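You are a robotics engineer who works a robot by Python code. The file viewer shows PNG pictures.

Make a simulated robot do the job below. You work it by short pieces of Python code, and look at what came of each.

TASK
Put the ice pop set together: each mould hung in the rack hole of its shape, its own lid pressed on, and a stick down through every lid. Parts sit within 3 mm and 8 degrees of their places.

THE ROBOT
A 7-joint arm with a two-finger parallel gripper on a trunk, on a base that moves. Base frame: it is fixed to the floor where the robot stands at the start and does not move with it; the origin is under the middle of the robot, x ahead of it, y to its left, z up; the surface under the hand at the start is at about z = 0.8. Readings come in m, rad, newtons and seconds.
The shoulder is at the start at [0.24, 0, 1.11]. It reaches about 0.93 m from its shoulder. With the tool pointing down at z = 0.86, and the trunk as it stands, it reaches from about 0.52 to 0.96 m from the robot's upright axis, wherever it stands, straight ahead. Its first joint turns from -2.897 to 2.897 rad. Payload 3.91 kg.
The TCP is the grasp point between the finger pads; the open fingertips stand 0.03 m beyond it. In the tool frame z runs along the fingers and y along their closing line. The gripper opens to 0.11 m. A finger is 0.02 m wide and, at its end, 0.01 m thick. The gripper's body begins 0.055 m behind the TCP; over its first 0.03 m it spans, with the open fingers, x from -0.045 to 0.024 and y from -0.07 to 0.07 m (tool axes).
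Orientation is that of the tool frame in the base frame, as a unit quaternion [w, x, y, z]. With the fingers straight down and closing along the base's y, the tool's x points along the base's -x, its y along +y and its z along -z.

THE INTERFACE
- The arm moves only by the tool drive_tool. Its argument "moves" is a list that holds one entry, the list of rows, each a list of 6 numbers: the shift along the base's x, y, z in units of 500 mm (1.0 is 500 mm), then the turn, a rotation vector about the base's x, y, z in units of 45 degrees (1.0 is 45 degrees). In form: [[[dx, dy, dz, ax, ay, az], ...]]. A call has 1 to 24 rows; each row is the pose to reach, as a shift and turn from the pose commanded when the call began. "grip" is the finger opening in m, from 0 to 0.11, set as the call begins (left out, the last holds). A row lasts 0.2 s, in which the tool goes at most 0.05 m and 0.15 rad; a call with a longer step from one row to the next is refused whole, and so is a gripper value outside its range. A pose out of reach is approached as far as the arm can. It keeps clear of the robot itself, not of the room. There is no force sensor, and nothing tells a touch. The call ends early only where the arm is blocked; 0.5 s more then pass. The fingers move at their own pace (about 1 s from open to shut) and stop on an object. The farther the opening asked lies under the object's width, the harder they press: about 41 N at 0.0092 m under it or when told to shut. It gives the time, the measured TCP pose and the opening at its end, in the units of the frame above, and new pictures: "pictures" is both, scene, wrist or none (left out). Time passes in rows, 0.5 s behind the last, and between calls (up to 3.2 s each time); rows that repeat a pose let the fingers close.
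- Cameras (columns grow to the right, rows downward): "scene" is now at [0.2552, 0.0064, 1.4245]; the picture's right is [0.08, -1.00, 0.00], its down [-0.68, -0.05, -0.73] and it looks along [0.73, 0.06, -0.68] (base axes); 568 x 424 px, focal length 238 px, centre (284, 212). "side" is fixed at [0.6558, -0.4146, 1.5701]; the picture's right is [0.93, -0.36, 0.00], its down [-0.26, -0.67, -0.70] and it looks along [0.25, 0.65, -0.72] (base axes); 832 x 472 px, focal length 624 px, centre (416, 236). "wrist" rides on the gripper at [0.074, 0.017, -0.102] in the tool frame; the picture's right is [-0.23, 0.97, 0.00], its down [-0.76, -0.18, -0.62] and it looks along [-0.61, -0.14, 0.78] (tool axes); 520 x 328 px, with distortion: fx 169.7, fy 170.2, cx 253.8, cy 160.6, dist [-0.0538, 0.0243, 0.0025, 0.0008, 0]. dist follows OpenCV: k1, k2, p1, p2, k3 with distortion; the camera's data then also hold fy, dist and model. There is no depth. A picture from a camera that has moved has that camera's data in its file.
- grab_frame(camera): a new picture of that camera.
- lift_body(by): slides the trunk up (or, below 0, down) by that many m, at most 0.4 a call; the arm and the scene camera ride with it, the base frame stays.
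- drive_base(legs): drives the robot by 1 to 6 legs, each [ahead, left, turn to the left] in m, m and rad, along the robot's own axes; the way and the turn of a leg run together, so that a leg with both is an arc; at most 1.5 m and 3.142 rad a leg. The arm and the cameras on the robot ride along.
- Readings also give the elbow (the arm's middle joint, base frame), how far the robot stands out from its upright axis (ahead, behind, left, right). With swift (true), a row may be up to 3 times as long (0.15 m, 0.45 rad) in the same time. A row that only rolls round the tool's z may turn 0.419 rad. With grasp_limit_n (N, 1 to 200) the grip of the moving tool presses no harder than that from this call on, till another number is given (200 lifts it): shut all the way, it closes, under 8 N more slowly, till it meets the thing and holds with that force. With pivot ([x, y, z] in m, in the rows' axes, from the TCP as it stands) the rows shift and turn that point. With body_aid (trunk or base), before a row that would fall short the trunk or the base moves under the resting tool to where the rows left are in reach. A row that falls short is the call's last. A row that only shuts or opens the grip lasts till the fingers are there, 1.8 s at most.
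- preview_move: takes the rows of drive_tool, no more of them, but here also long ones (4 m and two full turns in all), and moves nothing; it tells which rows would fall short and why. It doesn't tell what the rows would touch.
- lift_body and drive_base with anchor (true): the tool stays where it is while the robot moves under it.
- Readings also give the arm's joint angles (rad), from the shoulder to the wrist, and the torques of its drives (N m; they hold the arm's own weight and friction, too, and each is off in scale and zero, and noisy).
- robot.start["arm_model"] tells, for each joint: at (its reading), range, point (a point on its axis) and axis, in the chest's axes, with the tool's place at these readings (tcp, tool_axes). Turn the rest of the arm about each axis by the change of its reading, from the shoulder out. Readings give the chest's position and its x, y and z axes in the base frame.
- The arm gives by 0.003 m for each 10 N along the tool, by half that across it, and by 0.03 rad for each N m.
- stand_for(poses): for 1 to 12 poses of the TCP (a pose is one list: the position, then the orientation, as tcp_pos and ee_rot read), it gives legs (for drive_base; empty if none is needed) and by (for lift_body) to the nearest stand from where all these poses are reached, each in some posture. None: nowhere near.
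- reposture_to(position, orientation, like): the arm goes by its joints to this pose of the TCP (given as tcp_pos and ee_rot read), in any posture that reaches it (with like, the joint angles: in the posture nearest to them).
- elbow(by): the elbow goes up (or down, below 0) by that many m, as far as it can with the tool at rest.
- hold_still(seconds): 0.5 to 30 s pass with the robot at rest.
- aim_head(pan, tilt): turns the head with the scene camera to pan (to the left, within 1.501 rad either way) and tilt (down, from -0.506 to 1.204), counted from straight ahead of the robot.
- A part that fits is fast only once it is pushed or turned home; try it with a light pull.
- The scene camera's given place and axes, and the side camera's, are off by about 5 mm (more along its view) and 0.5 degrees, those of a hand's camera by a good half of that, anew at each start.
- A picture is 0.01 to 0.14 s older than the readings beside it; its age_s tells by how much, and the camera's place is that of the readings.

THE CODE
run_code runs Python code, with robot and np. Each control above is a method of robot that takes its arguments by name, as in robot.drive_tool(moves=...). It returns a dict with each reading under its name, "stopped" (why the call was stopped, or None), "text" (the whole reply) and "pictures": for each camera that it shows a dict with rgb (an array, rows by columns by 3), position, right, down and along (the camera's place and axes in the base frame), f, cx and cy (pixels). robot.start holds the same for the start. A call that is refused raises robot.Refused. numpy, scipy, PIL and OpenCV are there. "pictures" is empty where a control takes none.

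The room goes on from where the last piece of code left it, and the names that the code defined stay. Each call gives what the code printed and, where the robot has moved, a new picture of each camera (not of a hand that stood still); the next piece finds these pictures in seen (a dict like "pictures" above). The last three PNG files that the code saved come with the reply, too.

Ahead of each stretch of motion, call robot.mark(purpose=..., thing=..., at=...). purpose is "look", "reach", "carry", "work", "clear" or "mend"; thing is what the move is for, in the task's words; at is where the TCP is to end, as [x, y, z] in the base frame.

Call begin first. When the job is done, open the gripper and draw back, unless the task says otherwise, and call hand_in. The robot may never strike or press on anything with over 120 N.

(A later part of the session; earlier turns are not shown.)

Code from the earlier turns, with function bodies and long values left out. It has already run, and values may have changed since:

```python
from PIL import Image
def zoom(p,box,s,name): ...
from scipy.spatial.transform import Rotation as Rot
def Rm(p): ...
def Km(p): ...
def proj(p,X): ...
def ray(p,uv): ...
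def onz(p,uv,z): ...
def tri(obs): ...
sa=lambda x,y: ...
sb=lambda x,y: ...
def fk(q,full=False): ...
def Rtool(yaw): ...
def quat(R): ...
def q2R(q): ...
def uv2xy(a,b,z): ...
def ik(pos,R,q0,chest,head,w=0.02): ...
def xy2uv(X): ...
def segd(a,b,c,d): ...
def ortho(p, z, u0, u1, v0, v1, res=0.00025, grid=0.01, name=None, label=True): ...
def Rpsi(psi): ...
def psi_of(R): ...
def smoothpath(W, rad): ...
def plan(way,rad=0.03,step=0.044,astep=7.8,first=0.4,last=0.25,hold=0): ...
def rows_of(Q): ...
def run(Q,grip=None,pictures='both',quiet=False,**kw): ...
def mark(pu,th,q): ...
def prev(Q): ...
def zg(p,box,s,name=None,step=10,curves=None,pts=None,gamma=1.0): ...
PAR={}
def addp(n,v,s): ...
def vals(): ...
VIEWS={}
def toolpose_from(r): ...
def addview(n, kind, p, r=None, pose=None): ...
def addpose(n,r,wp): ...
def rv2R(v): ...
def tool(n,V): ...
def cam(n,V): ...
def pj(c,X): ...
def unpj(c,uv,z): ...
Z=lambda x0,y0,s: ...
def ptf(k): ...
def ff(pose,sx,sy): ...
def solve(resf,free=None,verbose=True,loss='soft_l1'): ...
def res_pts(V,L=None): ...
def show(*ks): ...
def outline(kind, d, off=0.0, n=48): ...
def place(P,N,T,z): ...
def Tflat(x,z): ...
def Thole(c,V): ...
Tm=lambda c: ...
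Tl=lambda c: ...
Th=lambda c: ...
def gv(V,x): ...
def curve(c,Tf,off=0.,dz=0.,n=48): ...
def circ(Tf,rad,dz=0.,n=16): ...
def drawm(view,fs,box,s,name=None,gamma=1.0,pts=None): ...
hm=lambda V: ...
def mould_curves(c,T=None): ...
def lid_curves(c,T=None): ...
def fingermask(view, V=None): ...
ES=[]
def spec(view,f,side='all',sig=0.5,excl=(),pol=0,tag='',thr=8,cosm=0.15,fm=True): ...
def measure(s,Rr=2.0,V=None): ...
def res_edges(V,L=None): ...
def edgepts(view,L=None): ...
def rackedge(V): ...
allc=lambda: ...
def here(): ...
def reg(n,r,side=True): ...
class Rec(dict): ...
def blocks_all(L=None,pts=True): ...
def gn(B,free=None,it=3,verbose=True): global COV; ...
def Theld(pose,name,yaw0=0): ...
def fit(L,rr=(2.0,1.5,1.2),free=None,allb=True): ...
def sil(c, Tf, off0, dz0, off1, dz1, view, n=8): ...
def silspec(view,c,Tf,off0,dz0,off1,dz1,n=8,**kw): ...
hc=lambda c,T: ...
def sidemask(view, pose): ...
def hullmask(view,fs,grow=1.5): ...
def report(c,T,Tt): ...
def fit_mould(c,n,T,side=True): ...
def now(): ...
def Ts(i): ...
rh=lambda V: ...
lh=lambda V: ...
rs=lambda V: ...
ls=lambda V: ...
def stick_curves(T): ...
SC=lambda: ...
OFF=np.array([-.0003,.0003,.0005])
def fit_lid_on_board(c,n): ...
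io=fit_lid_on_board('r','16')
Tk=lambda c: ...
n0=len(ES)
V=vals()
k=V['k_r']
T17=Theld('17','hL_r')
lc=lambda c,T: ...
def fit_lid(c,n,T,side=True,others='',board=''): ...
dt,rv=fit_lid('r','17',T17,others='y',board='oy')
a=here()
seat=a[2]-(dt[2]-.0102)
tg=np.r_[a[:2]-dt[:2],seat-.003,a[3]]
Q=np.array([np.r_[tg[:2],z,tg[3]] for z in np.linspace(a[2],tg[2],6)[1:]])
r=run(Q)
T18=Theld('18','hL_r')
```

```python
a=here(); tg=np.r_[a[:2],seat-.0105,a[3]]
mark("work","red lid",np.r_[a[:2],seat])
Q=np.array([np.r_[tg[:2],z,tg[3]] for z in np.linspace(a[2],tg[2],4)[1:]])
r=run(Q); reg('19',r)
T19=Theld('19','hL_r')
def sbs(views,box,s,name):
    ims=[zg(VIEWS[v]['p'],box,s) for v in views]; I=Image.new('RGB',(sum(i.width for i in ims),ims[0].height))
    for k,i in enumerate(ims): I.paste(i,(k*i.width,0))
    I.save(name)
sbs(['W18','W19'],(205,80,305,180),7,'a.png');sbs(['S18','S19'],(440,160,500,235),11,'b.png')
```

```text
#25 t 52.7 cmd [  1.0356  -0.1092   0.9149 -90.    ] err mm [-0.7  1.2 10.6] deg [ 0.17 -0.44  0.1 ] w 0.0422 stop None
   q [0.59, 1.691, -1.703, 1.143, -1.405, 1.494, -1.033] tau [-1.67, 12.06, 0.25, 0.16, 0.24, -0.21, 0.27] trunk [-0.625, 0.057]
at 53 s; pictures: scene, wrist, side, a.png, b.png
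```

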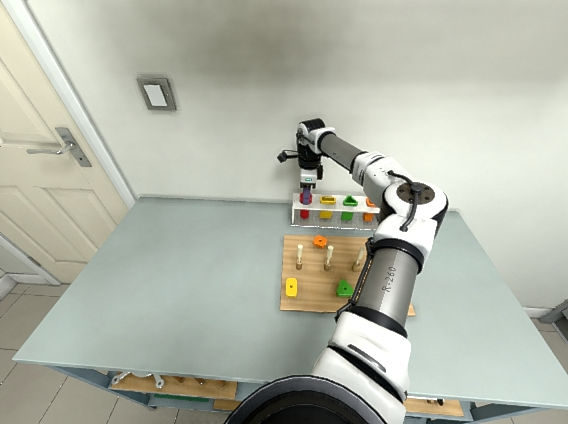

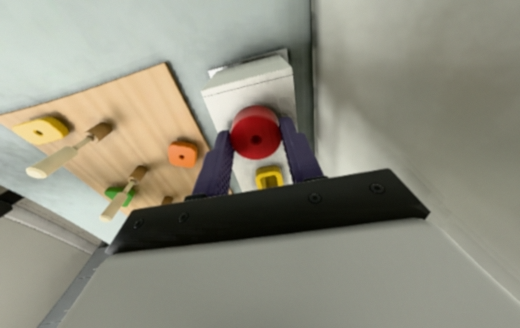

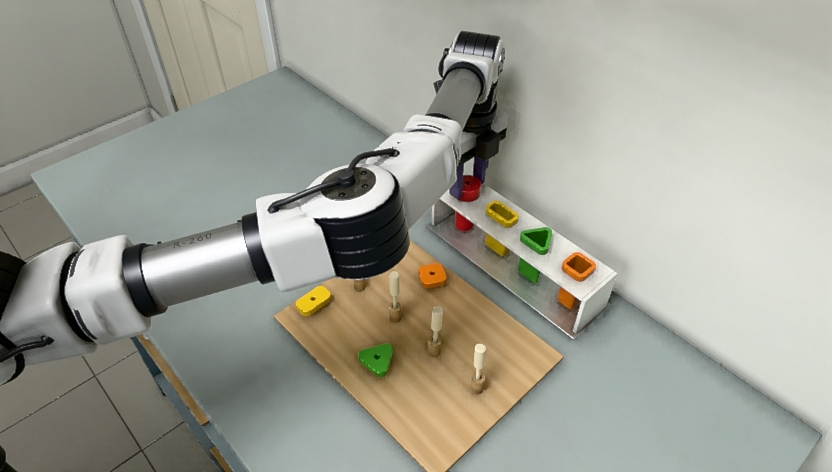

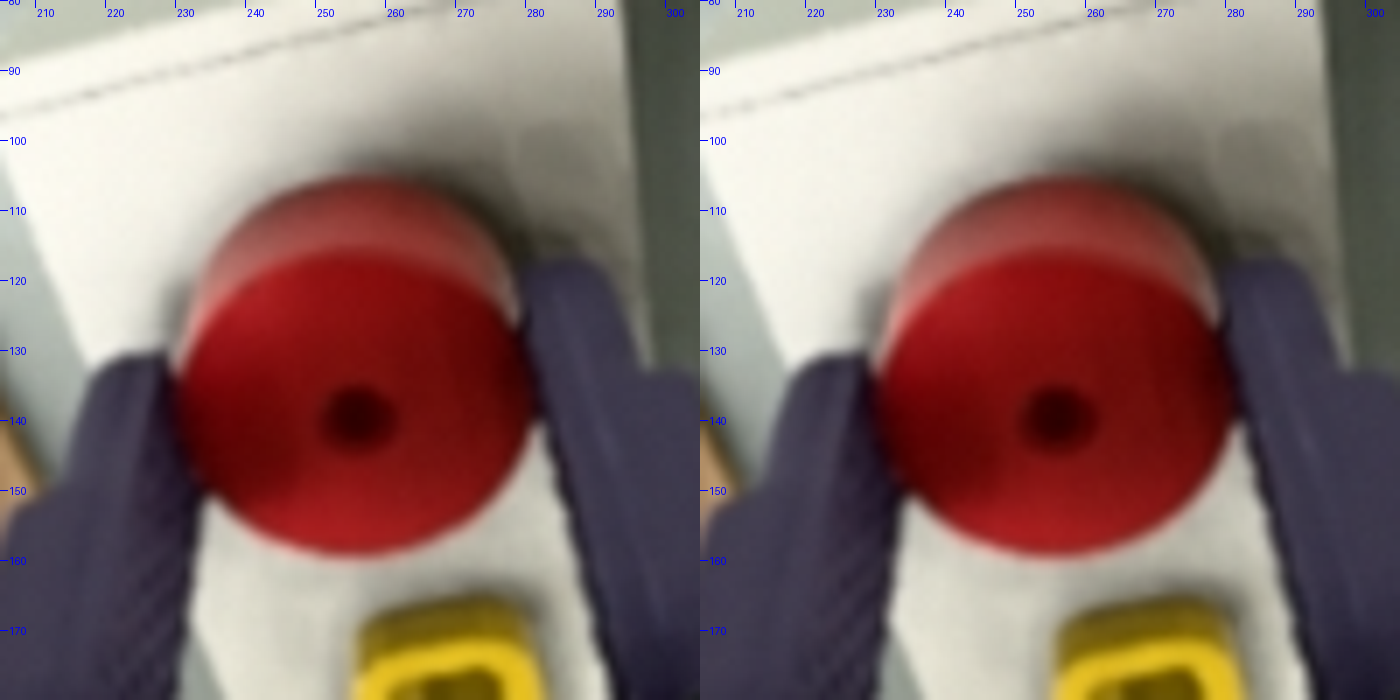

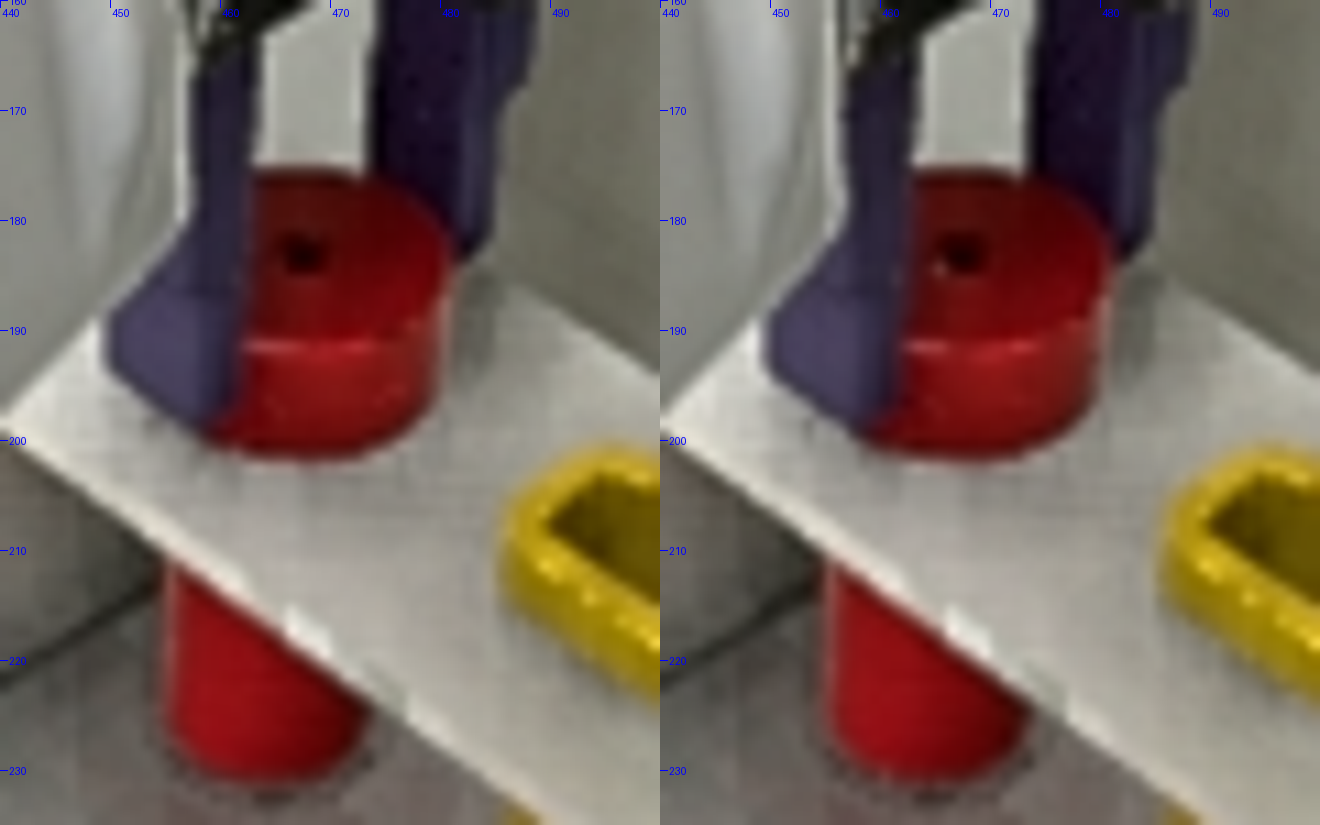

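```python
a=here(); tg=np.r_[a[:2],seat+.005,a[3]]
mark("work","red lid",tg)
Q=np.array([np.r_[tg[:2],z,tg[3]] for z in np.linspace(a[2],tg[2],4)[1:]])
r=run(Q); reg('20',r)
sbs(['W19','W20'],(205,80,305,180),7,'a.png');sbs(['S19','S20'],(440,160,500,235),11,'b.png')
```

```text
#26 t 53.9 cmd [  1.0356  -0.1092   0.9304 -90.    ] err mm [-0.5  1.1  0.7] deg [0.25 0.04 0.1 ] w 0.0422 stop None
   q [0.588, 1.702, -1.698, 1.14, -1.396, 1.51, -1.035] tau [-0.05, 24.93, 5.0, -0.34, 0.29, 0.03, 0.2] trunk [-0.625, 0.057]
at 54 s; pictures: scene, wrist, side, a.png, b.png
```

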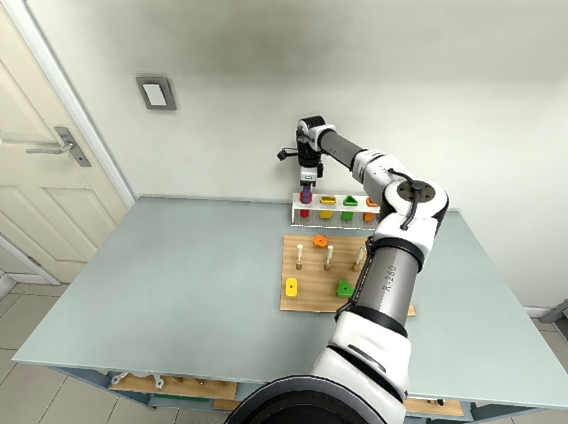

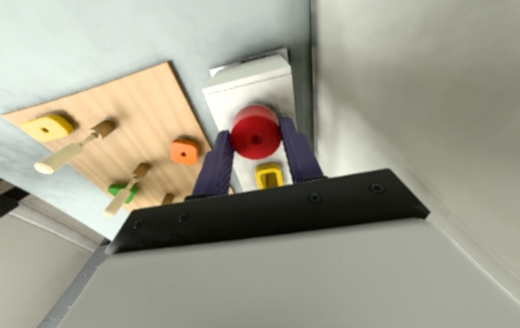

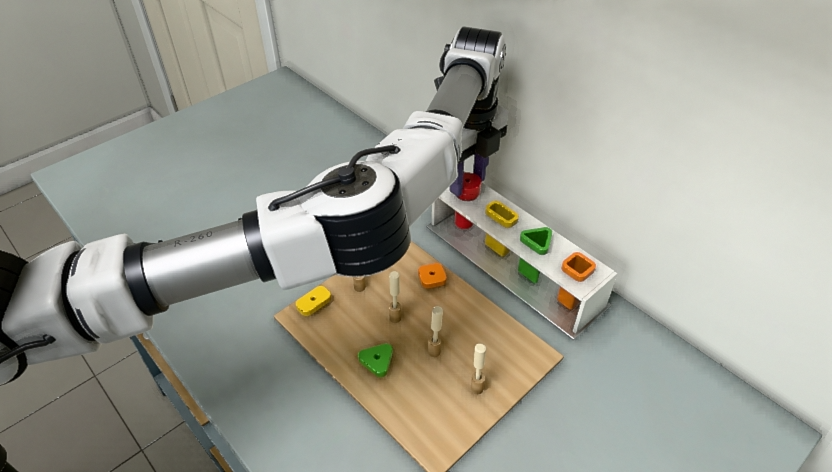

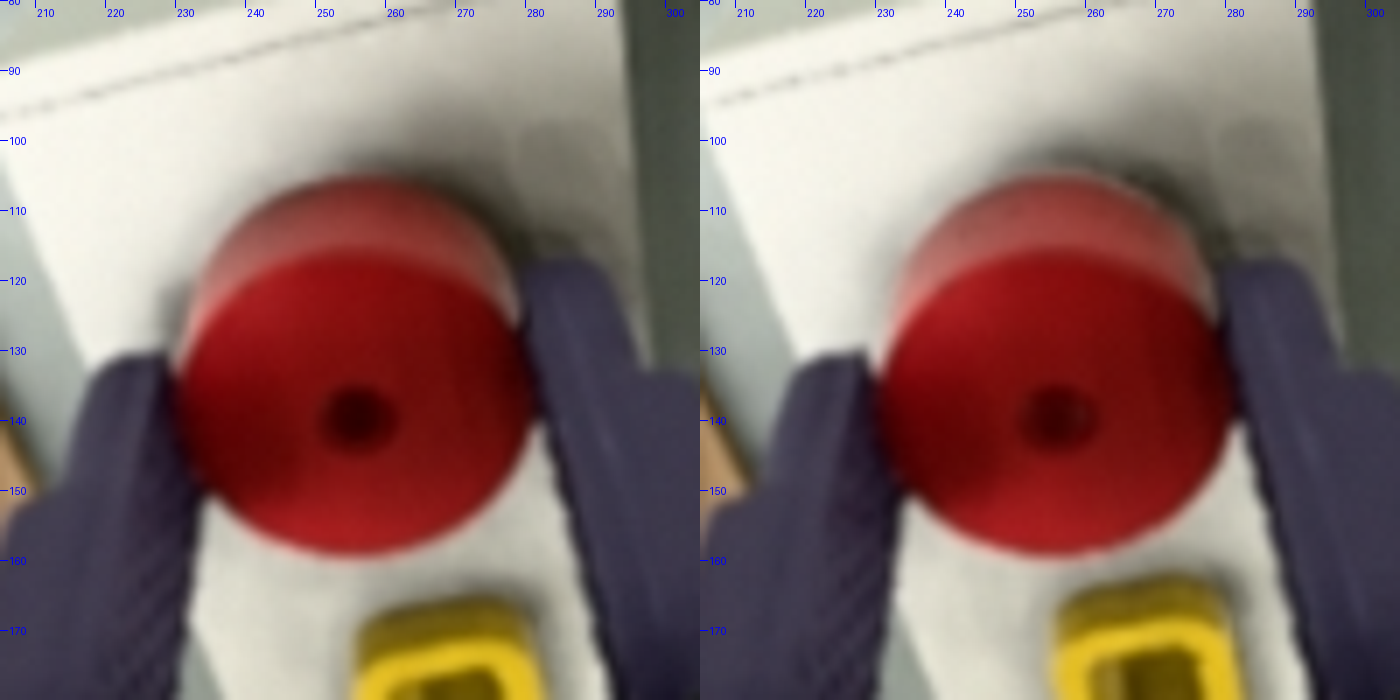

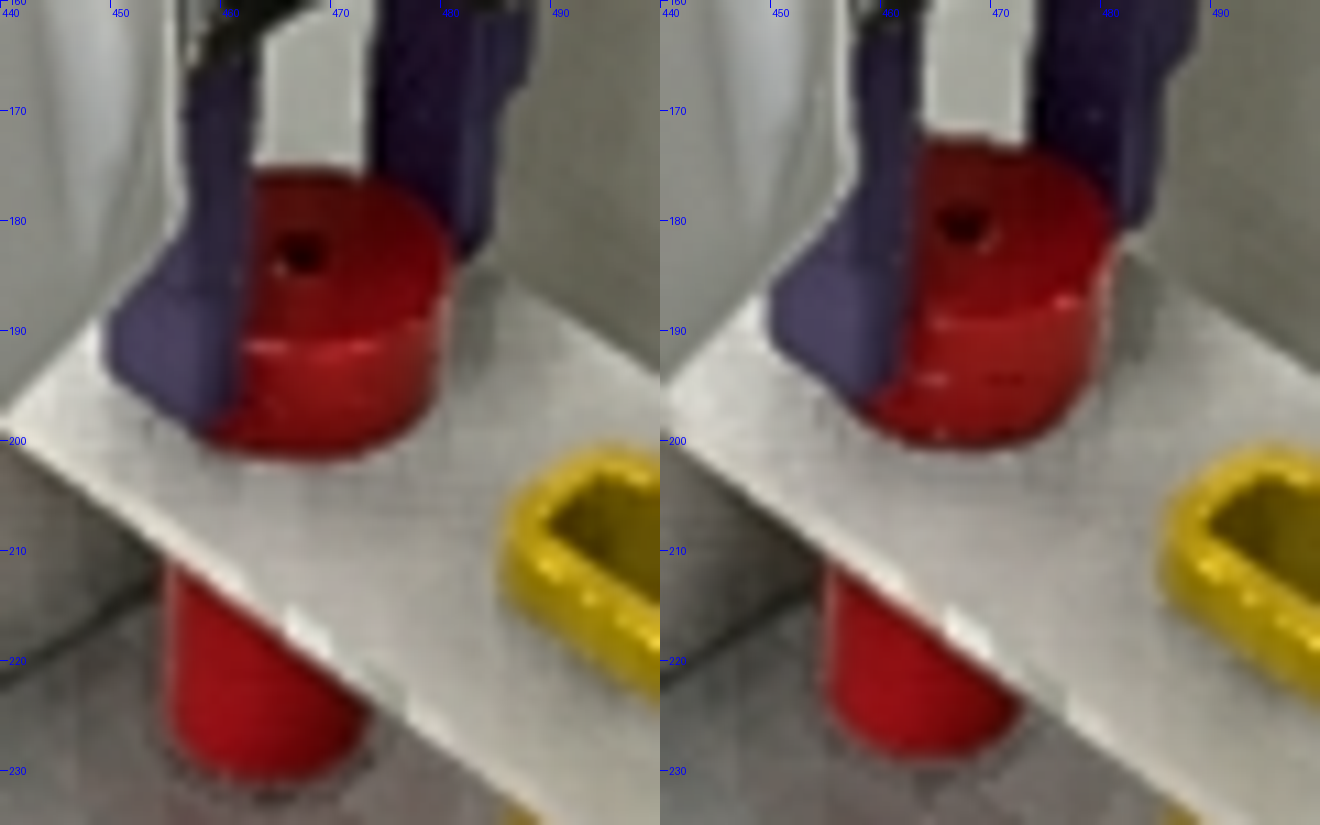

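```python
a=here(); tg=np.r_[a[0]+.0007,a[1],seat-.0008,a[3]]
mark("work","red lid",tg)
r=run(np.array([(a+tg)/2,tg]),pictures='none')
a=here()
mark("clear","red lid",np.r_[a[:2],0.96])
r=run(a,grip=0.056,pictures='none',quiet=True)
PAR['hL_r'][2][3:5]=.008
def goto_lid(c,psi,n,nm,top=0.962,rad=[0.02,0.045]):
    V=vals(); m=V['l_'+c]; e=(V['d_g'][0]-V['d_g'][1])/2 if c=='g' else 0; ya=np.radians(psi+90)
    g=np.r_[np.array([m[0]+e*np.cos(ya),m[1]+e*np.sin(ya),V['zl'][0]+.0219])-OFF,psi]; a=here()
    mark("reach",nm,g)
    r=run(plan([np.r_[a[:2],top,a[3]],np.r_[g[:2],top,g[3]],g],rad=rad,step=0.044,first=0.3,last=0.2)); reg(n,r)
    return fit_lid_on_board(c,n)
OFF=np.array([-.0002,.0004,.0006])
io=goto_lid('o',np.degrees(vals()['l_o'][2])-90,'21','orange lid')
```

```text
#27 t 54.7 cmd [  1.0363  -0.1092   0.9246 -90.    ] err mm [0.5 1.3 1.2] deg [ 0.22 -0.12  0.1 ] w 0.0422 stop None
   q [0.588, 1.695, -1.703, 1.14, -1.401, 1.501, -1.035] tau [-1.08, 22.95, 4.3, -0.81, 0.15, -0.04, 0.16] trunk [-0.625, 0.057]
#28 t 55.5 cmd [  1.0363  -0.1092   0.9246 -90.    ] err mm [-1.4  0.8  0.7] deg [ 0.22 -0.12  0.1 ] w 0.0563 stop None
#29 t 57.7 cmd [   0.9112   -0.1611    0.8447 -116.8494] err mm [ 0.   0.3 -0.5] deg [-0.13 -0.3   0.01] w 0.0563 stop None
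   q [0.956, 1.676, -1.815, 1.71, -1.504, 1.312, -0.368] tau [-0.01, 19.67, 5.43, 0.14, 0.23, -0.06, 0.17] trunk [-0.625, 0.057]
cost 947 n 3996
cost 925 n 3994
cost 915 n 3993
l_o [ 911.  -160.5 -472.4] +- [0.2 0.3 9.3]
zl [823.4] +- [0.6]
hl [10.1] +- [0.4]
p_21 [ 0.  -0.8  0.5 -0.3  0.   0.1] +- [0.3 0.3 0.4 2.  2.  2. ]
in tool [ 0.0007 -0.0007  0.0213] yaw -27.065539904211708
at 58 s; pictures: scene, wrist, side, a.png
```

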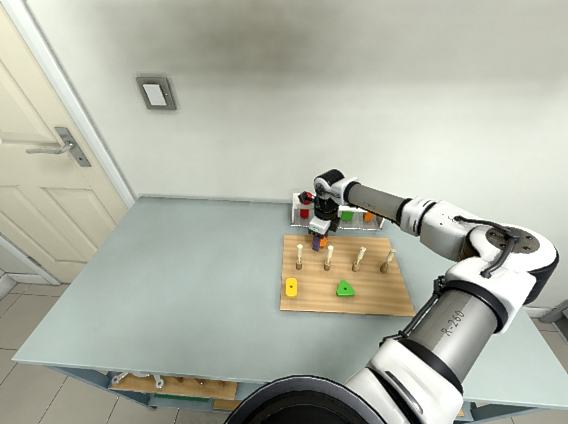

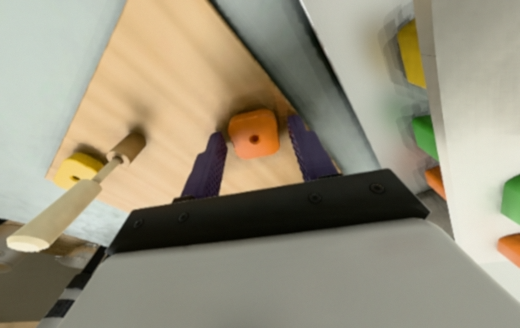

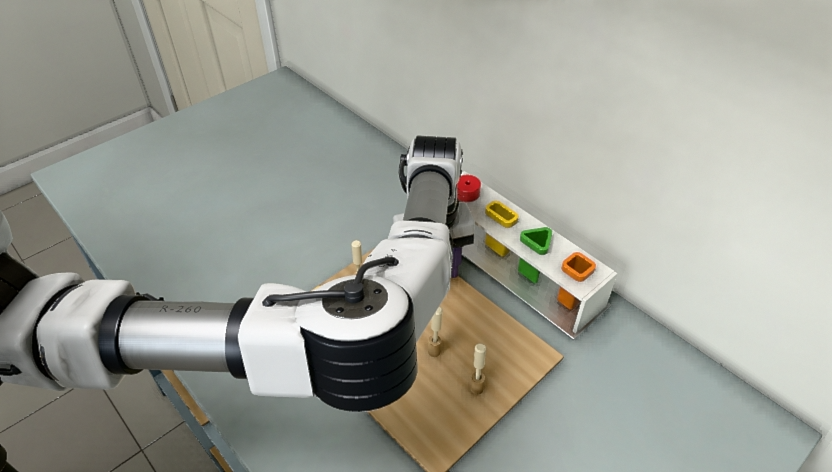

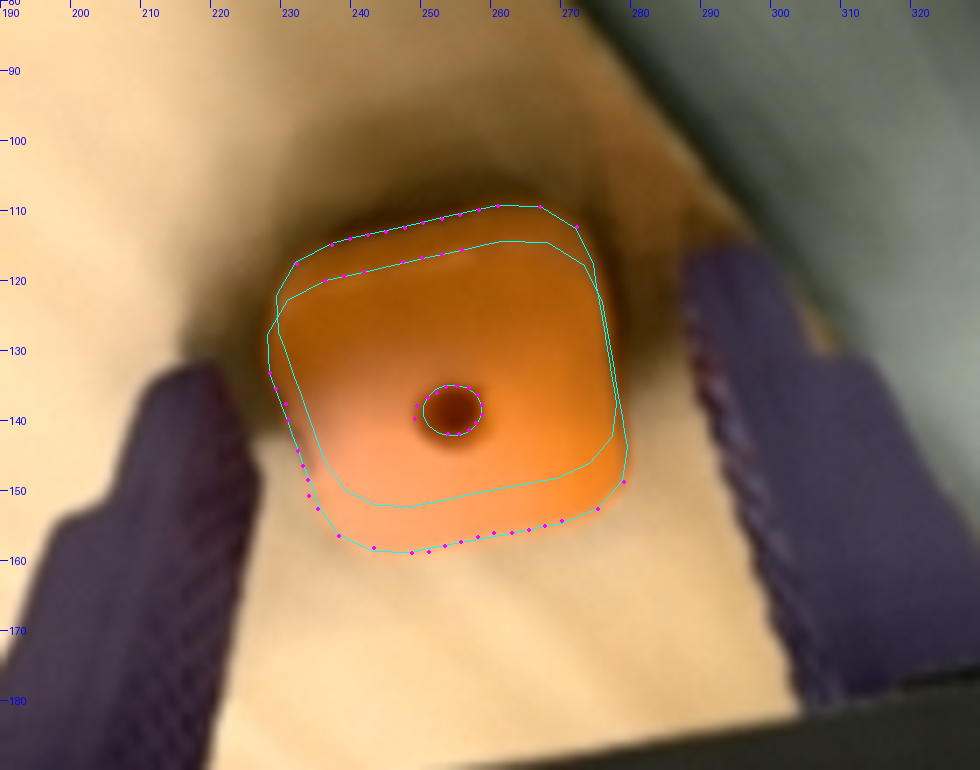

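```python
def carry_lid(c,n,nm,io,wr,yaw0,top=0.968,rad=[0.045,0.02],others='',board=''):
    r=run(here(),grip=0.0,pictures='none')
    assert wr[0]<r['gripper_width']<wr[1]
    V=vals(); k=V['k_'+c]; e=(V['d_g'][0]-V['d_g'][1])/2 if c=='g' else 0
    tg=np.r_[k[0]+e+.0003,k[1]-io[0]-.0007,0.9405,-90]
    mark("carry",nm,np.r_[tg[:2],0.926]); a=here()
    r=run(plan([np.r_[a[:2],top,a[3]],np.r_[tg[:2],top,-90],tg],rad=rad,step=0.044,first=0.3,last=0.2)); reg(n,r)
    addp('hL_'+c,[io[0],-e,io[2],0,0,0],[.0007,.0007,.0007,.008,.008,.02]); T=Theld(n,'hL_'+c,yaw0)
    dt,rv=fit_lid(c,n,T,others=others,board=board); show('hL_'+c,'p_'+n,'k_'+c); return dt,rv
dt,rv=carry_lid('o','22','orange lid',io,(.034,.042),90,others='g',board='')
```

```text
#30 t 59.0 cmd [   0.9112   -0.1611    0.8447 -116.8494] err mm [-0.1  0.3 -0.2] deg [-0.13 -0.3   0.01] w 0.0377 stop None
   q [0.956, 1.676, -1.815, 1.712, -1.504, 1.312, -0.368] tau [-0.38, 19.55, 5.45, -0.01, 0.22, -0.04, 0.2] trunk [-0.625, 0.057]
#31 t 61.7 cmd [  1.0376  -0.3348   0.9405 -90.    ] err mm [0.4 1.6 1.5] deg [-0.16  0.03  0.19] w 0.0377 stop None
   q [0.757, 1.684, -1.698, 0.813, -1.405, 1.557, -1.525] tau [0.34, 26.64, 3.45, -0.54, 0.16, -0.12, 0.21] trunk [-0.625, 0.057]
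cost 970 n 4178
cost 965 n 4179
cost 960 n 4178
lid top - rim [ 0.63  0.7  25.51] rot [0.09 0.05 0.41] tcp true-cmd [0.3  1.67 0.81]
hL_o [ 0.6  0.1 21.6 -1.   3.9 -2.9] +- [ 0.3  0.4  0.5  7.6  7.  13.5]
p_22 [-0.1  0.1 -0.7 -0.9  0.2 -0.6] +- [0.3 0.3 0.3 1.9 1.9 1.7]
k_o [1037.3 -333.3   -1.3] +- [ 0.3  0.3 16.5]
at 62 s; pictures: scene, wrist, side, a.png, b.png
```

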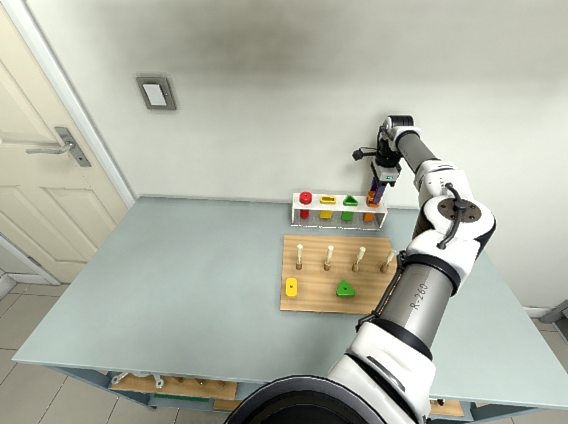

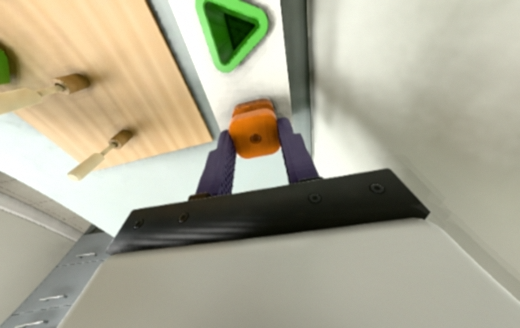

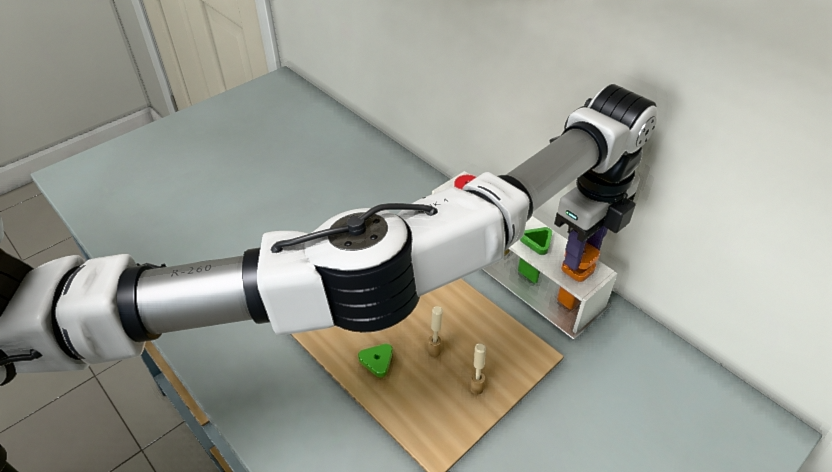

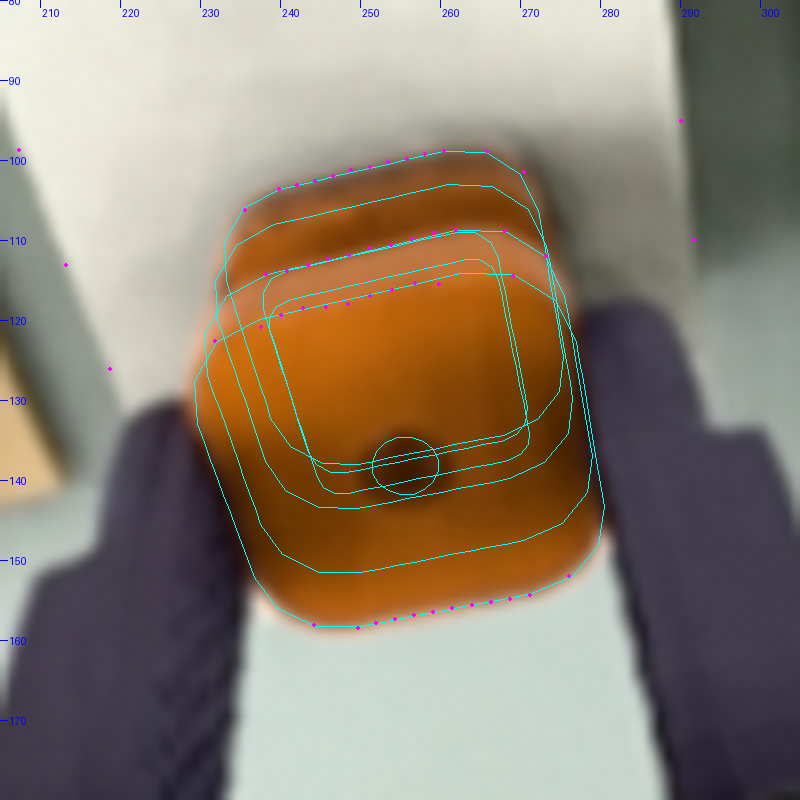

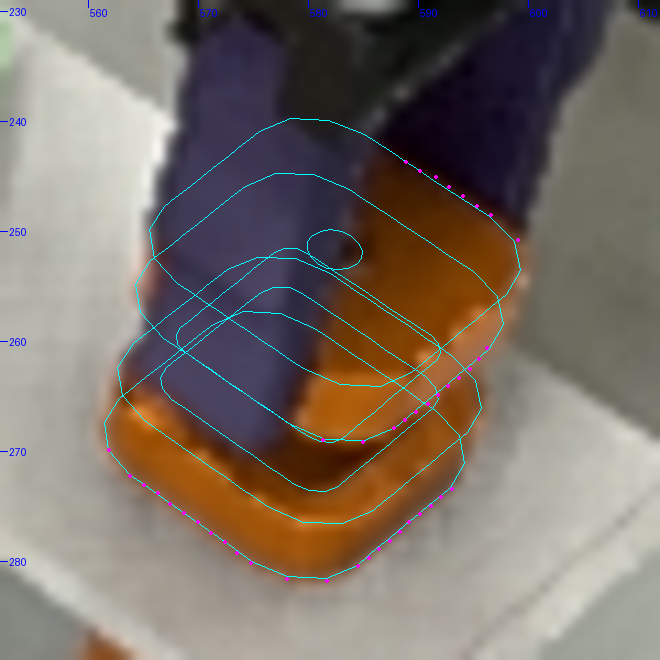

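```python
def press_lid(c,n,nm,dt,rv,yaw0,k=0.85):
    global seat
    a=here(); seat=a[2]-(dt[2]-.0102); xy=a[:2]-k*dt[:2]; ps=a[3]-rv[2]*.7
    mark("work",nm,np.r_[xy,seat])
    zs=[a[2]-.002,a[2]-.0055,a[2]-.009,a[2]-.0125,seat-.001,seat-.004,seat-.0075,seat-.0105]
    r=run(np.array([np.r_[xy,z,ps] for z in zs])); reg(n,r)
    T=Theld(n,'hL_'+c,yaw0); q=pj(cam('S'+n,vals()),T(vals())[0])[0]
    drawm('W'+n,[curve(c,T),curve(c,T,0,.0102+.0115)],(205,80,305,180),7,'a.png'); zg(VIEWS['S'+n]['p'],(q[0]-30,q[1]-22,q[0]+30,q[1]+55),10,'b.png')
    print('seat',seat)
press_lid('o','23','orange lid',dt,rv,90)
```

```text
#32 t 63.4 cmd [  1.0371  -0.3354   0.9147 -90.2857] err mm [ 0.6  0.6 11.7] deg [ 0.19 -0.28  0.06] w 0.0377 stop None
   q [0.761, 1.66, -1.703, 0.813, -1.412, 1.531, -1.52] tau [-1.49, 11.24, -0.56, 0.37, 0.1, -0.07, 0.2] trunk [-0.625, 0.057]
seat 0.925193307339686
at 63 s; pictures: scene, wrist, side, a.png, b.png
```

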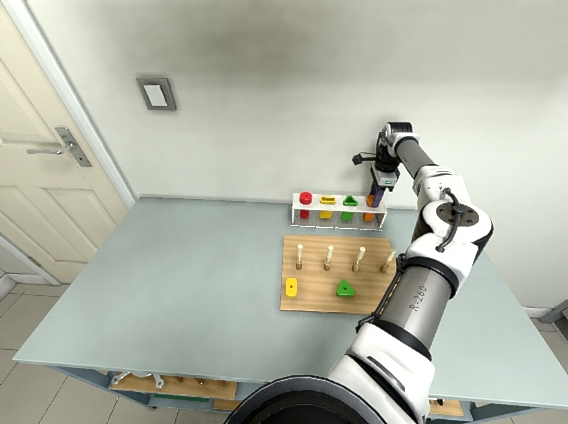

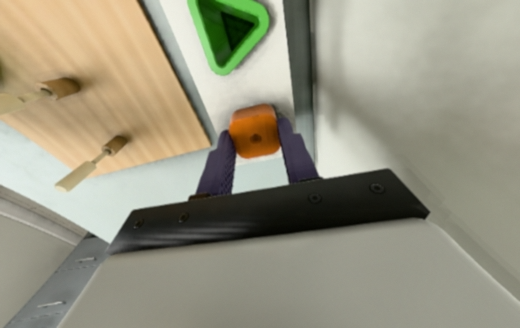

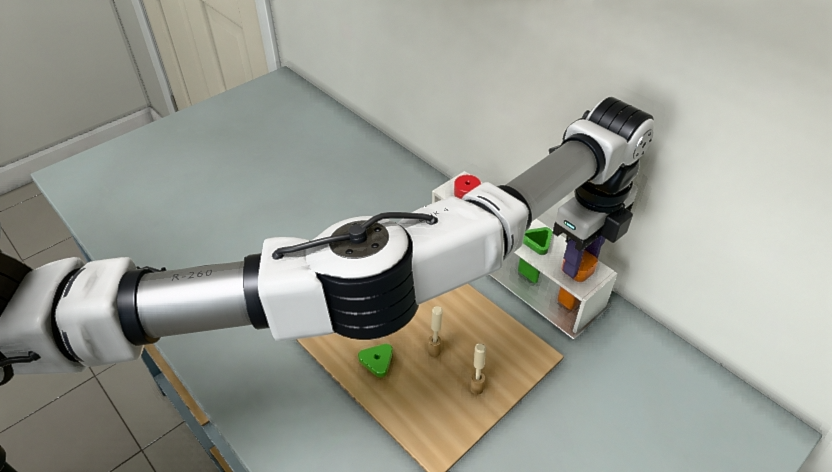

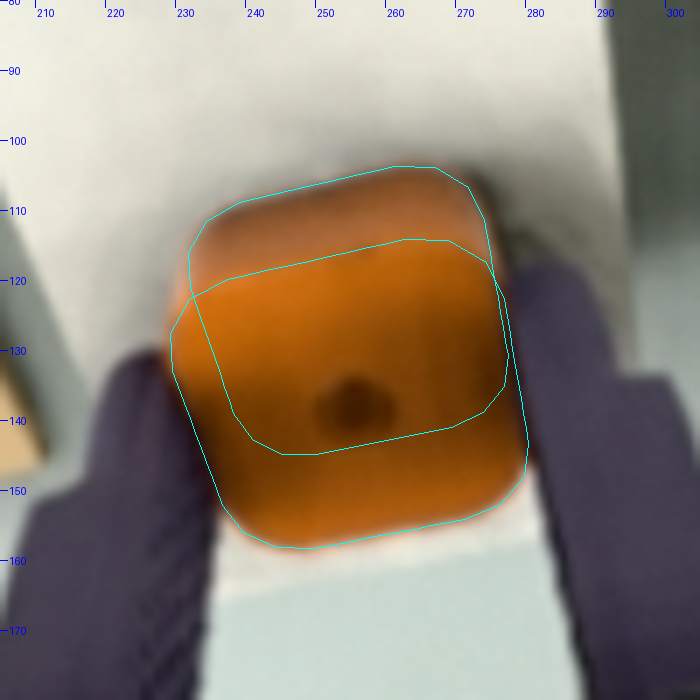

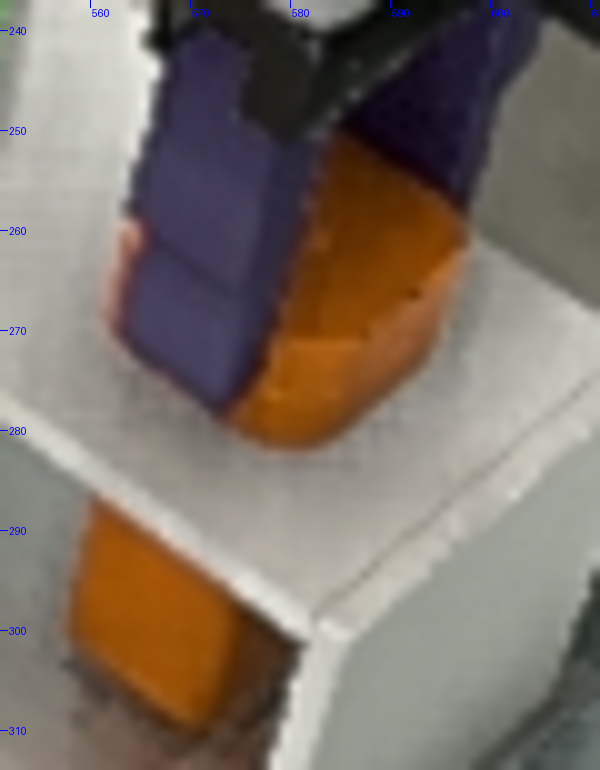

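```python
def release_lid(nm,w):
    a=here(); mark("clear",nm,np.r_[a[:2],0.965])
    run(np.array([np.r_[a[:2],seat-.005,a[3]],np.r_[a[:2],seat-.001,a[3]]]),pictures='none',quiet=True)
    run(here(),grip=w,pictures='none',quiet=True)
release_lid('orange lid',0.061)
io=goto_lid('g',np.degrees(vals()['l_g'][2])-90,'24','green lid',top=0.968,rad=[0.025,0.04])
```

```text
#33 t 64.2 cmd [  1.0371  -0.3354   0.9242 -90.2857] err mm [0.7 0.8 2.3] deg [-0.03 -0.16 -0.03] w 0.0377 stop None
#34 t 65.2 cmd [  1.0371  -0.3354   0.9242 -90.2857] err mm [1.7 0.9 0.3] deg [-0.03 -0.16 -0.03] w 0.0604 stop None
#35 t 68.2 cmd [  0.7534  -0.2209   0.8449 -83.548 ] err mm [ 1.3  1.1 -0.4] deg [-0.02 -0.16  0.29] w 0.0604 stop None
   q [1.407, 1.696, -1.808, 2.208, -1.611, 1.306, -0.895] tau [-0.44, 15.03, 4.78, 0.91, 0.19, -0.08, 0.25] trunk [-0.625, 0.057]
cost 1003 n 4238
cost 979 n 4238
cost 971 n 4234
l_g [ 748.7 -221.   114.5] +- [0.3 0.3 6.8]
zl [823.6] +- [0.5]
hl [10.3] +- [0.3]
p_24 [-0.2 -0.4  0.8 -0.4  0.3 -0. ] +- [0.3 0.4 0.4 2.  2.  2. ]
in tool [-0.     -0.0058  0.0217] yaw 6.562877008310209
at 68 s; pictures: scene, wrist, side, a.png
```

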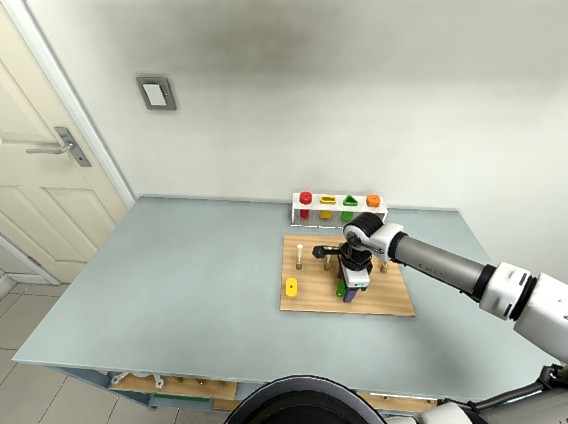

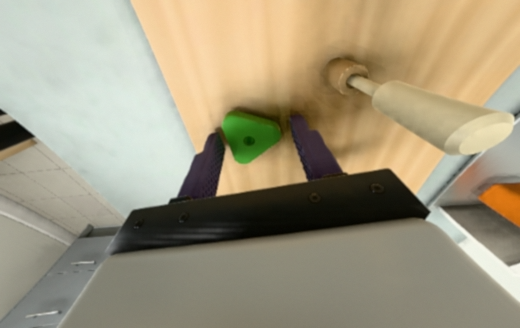

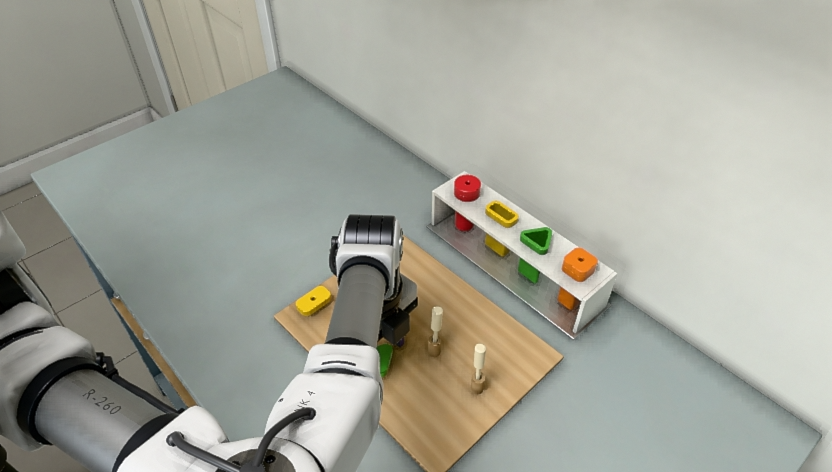

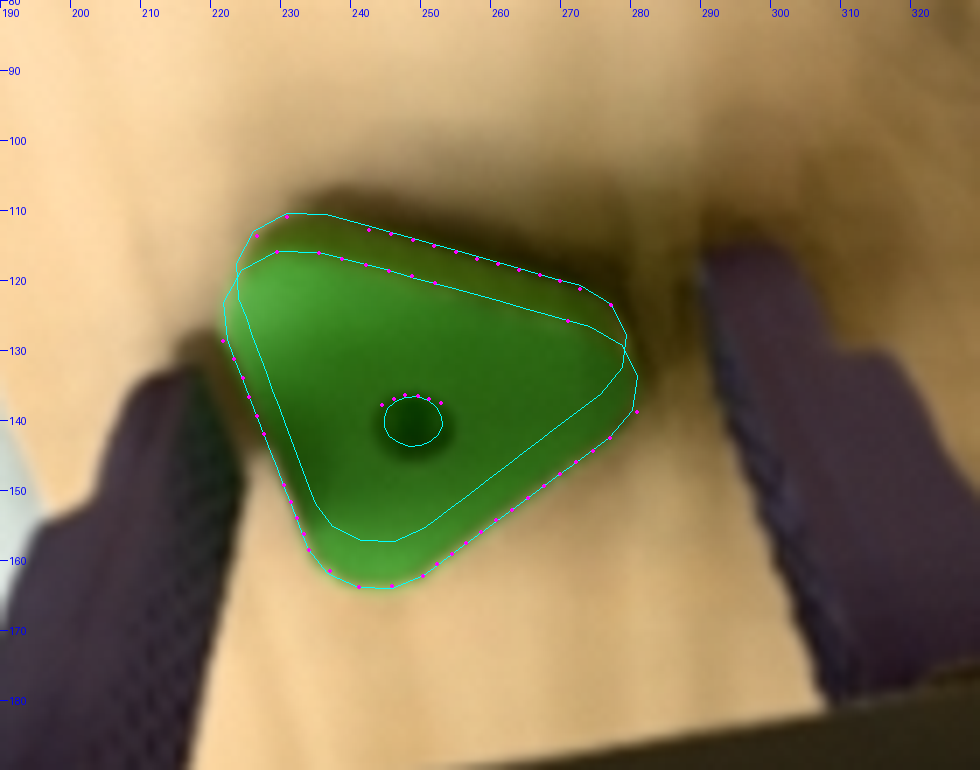

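```python
dt,rv=carry_lid('g','25','green lid',io,(.040,.048),90,top=0.972,rad=[0.035,0.02],others='y',board='')
```

```text
#36 t 69.4 cmd [  0.7534  -0.2209   0.8449 -83.548 ] err mm [ 1.2  1.2 -0.3] deg [-0.02 -0.16  0.29] w 0.044 stop None
   q [1.407, 1.696, -1.806, 2.208, -1.613, 1.306, -0.895] tau [-0.23, 15.28, 4.8, 0.61, 0.24, -0.02, 0.22] trunk [-0.625, 0.057]
#37 t 72.4 cmd [  1.0409  -0.2595   0.9405 -90.    ] err mm [ 0.1 -0.3  0.9] deg [ 0.26 -0.38 -0.06] w 0.044 stop None
   q [0.731, 1.703, -1.703, 0.97, -1.384, 1.532, -1.344] tau [0.17, 24.86, 4.03, -0.61, 0.13, -0.09, 0.24] trunk [-0.625, 0.057]
cost 1026 n 4387
cost 1008 n 4386
cost 1003 n 4386
lid top - rim [ 0.71 -0.73 25.61] rot [ 0.51 -0.23  0.19] tcp true-cmd [ 0.28 -0.    1.31]
hL_g [-0.1 -4.5 22.  -1.2  4.8 -8.2] +- [0.3 0.2 0.5 7.5 7.1 9.5]
p_25 [0.2 0.3 0.4 0.5 0.1 0.3] +- [0.2 0.3 0.4 1.9 1.9 1.7]
k_g [1036.1 -258.8    4.9] +- [0.2 0.3 2.8]
at 72 s; pictures: scene, wrist, side, a.png, b.png
```

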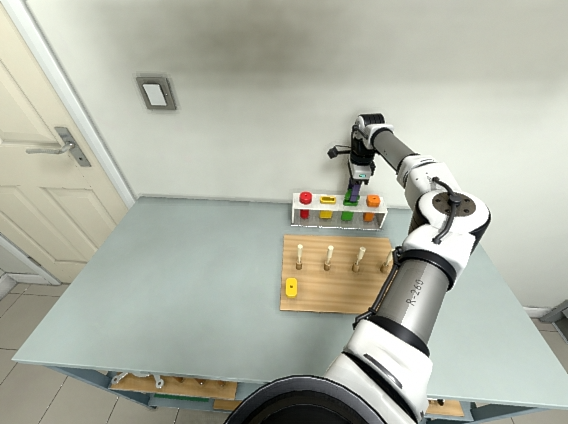

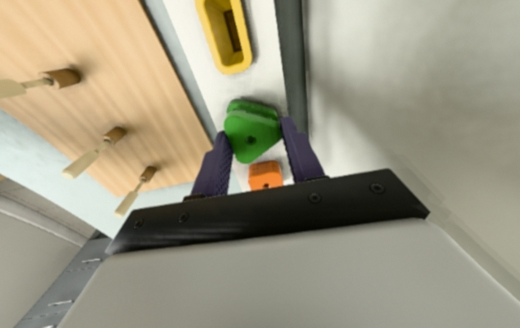

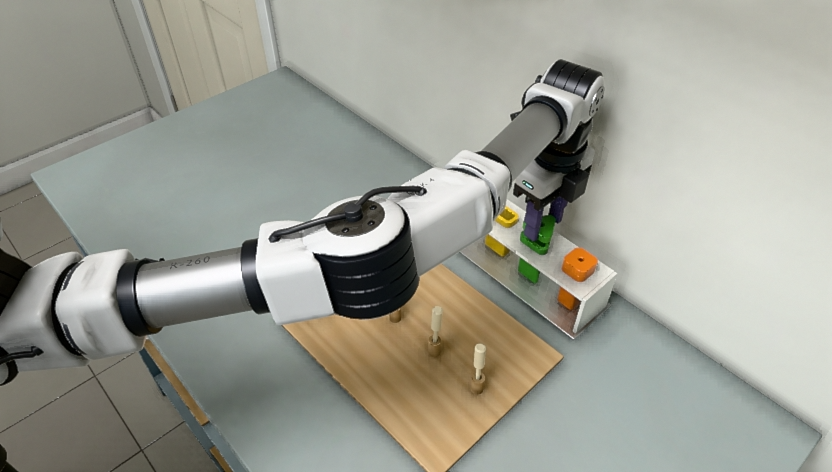

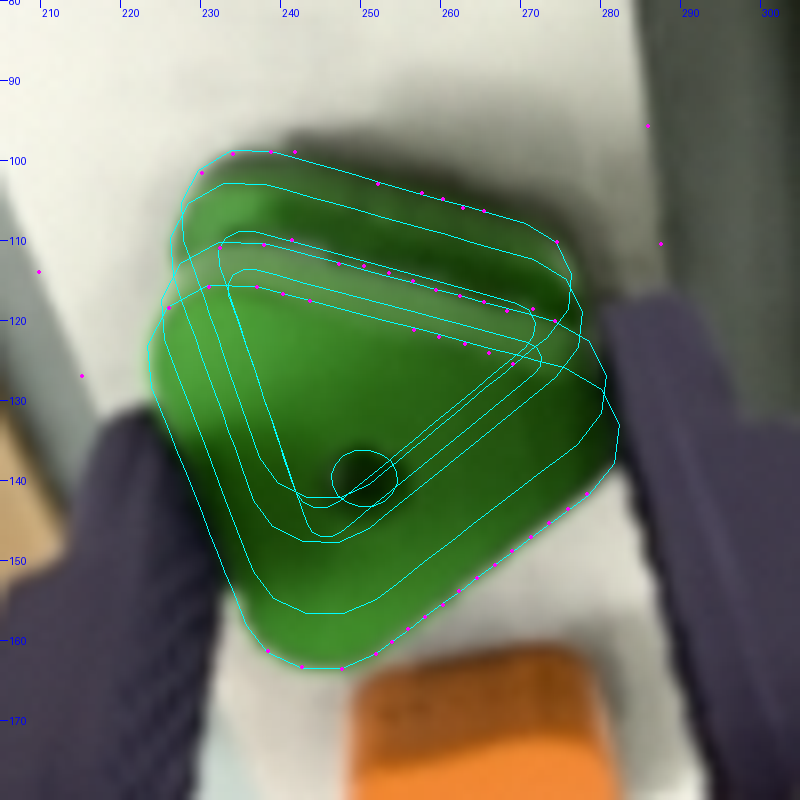

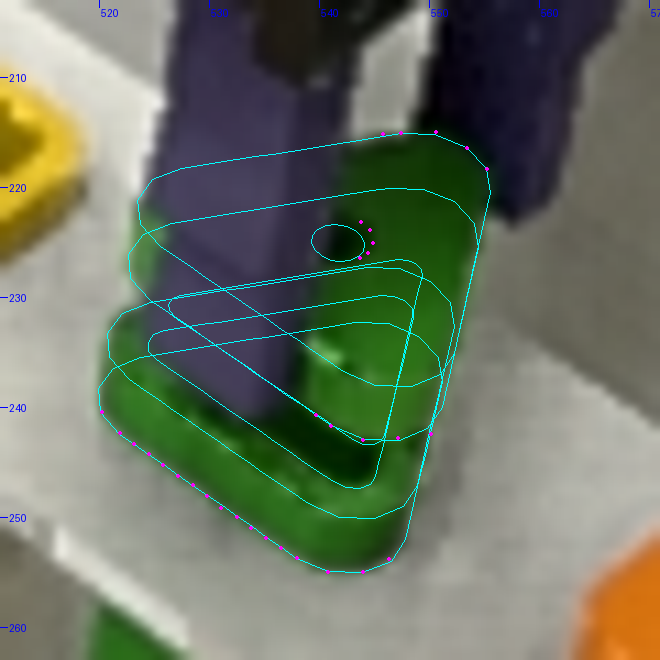

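```python
press_lid('g','26','green lid',dt,rv,90,k=0.75)
```

```text
#38 t 74.2 cmd [  1.0404  -0.2589   0.9146 -90.1306] err mm [-0.  -0.1 12.3] deg [ 0.16 -0.44  0.07] w 0.044 stop None
   q [0.731, 1.681, -1.716, 0.974, -1.396, 1.51, -1.34] tau [-0.58, 11.0, -0.31, 0.3, 0.36, 0.0, 0.2] trunk [-0.625, 0.057]
seat 0.9250918237847036
at 74 s; pictures: scene, wrist, side, a.png, b.png
```

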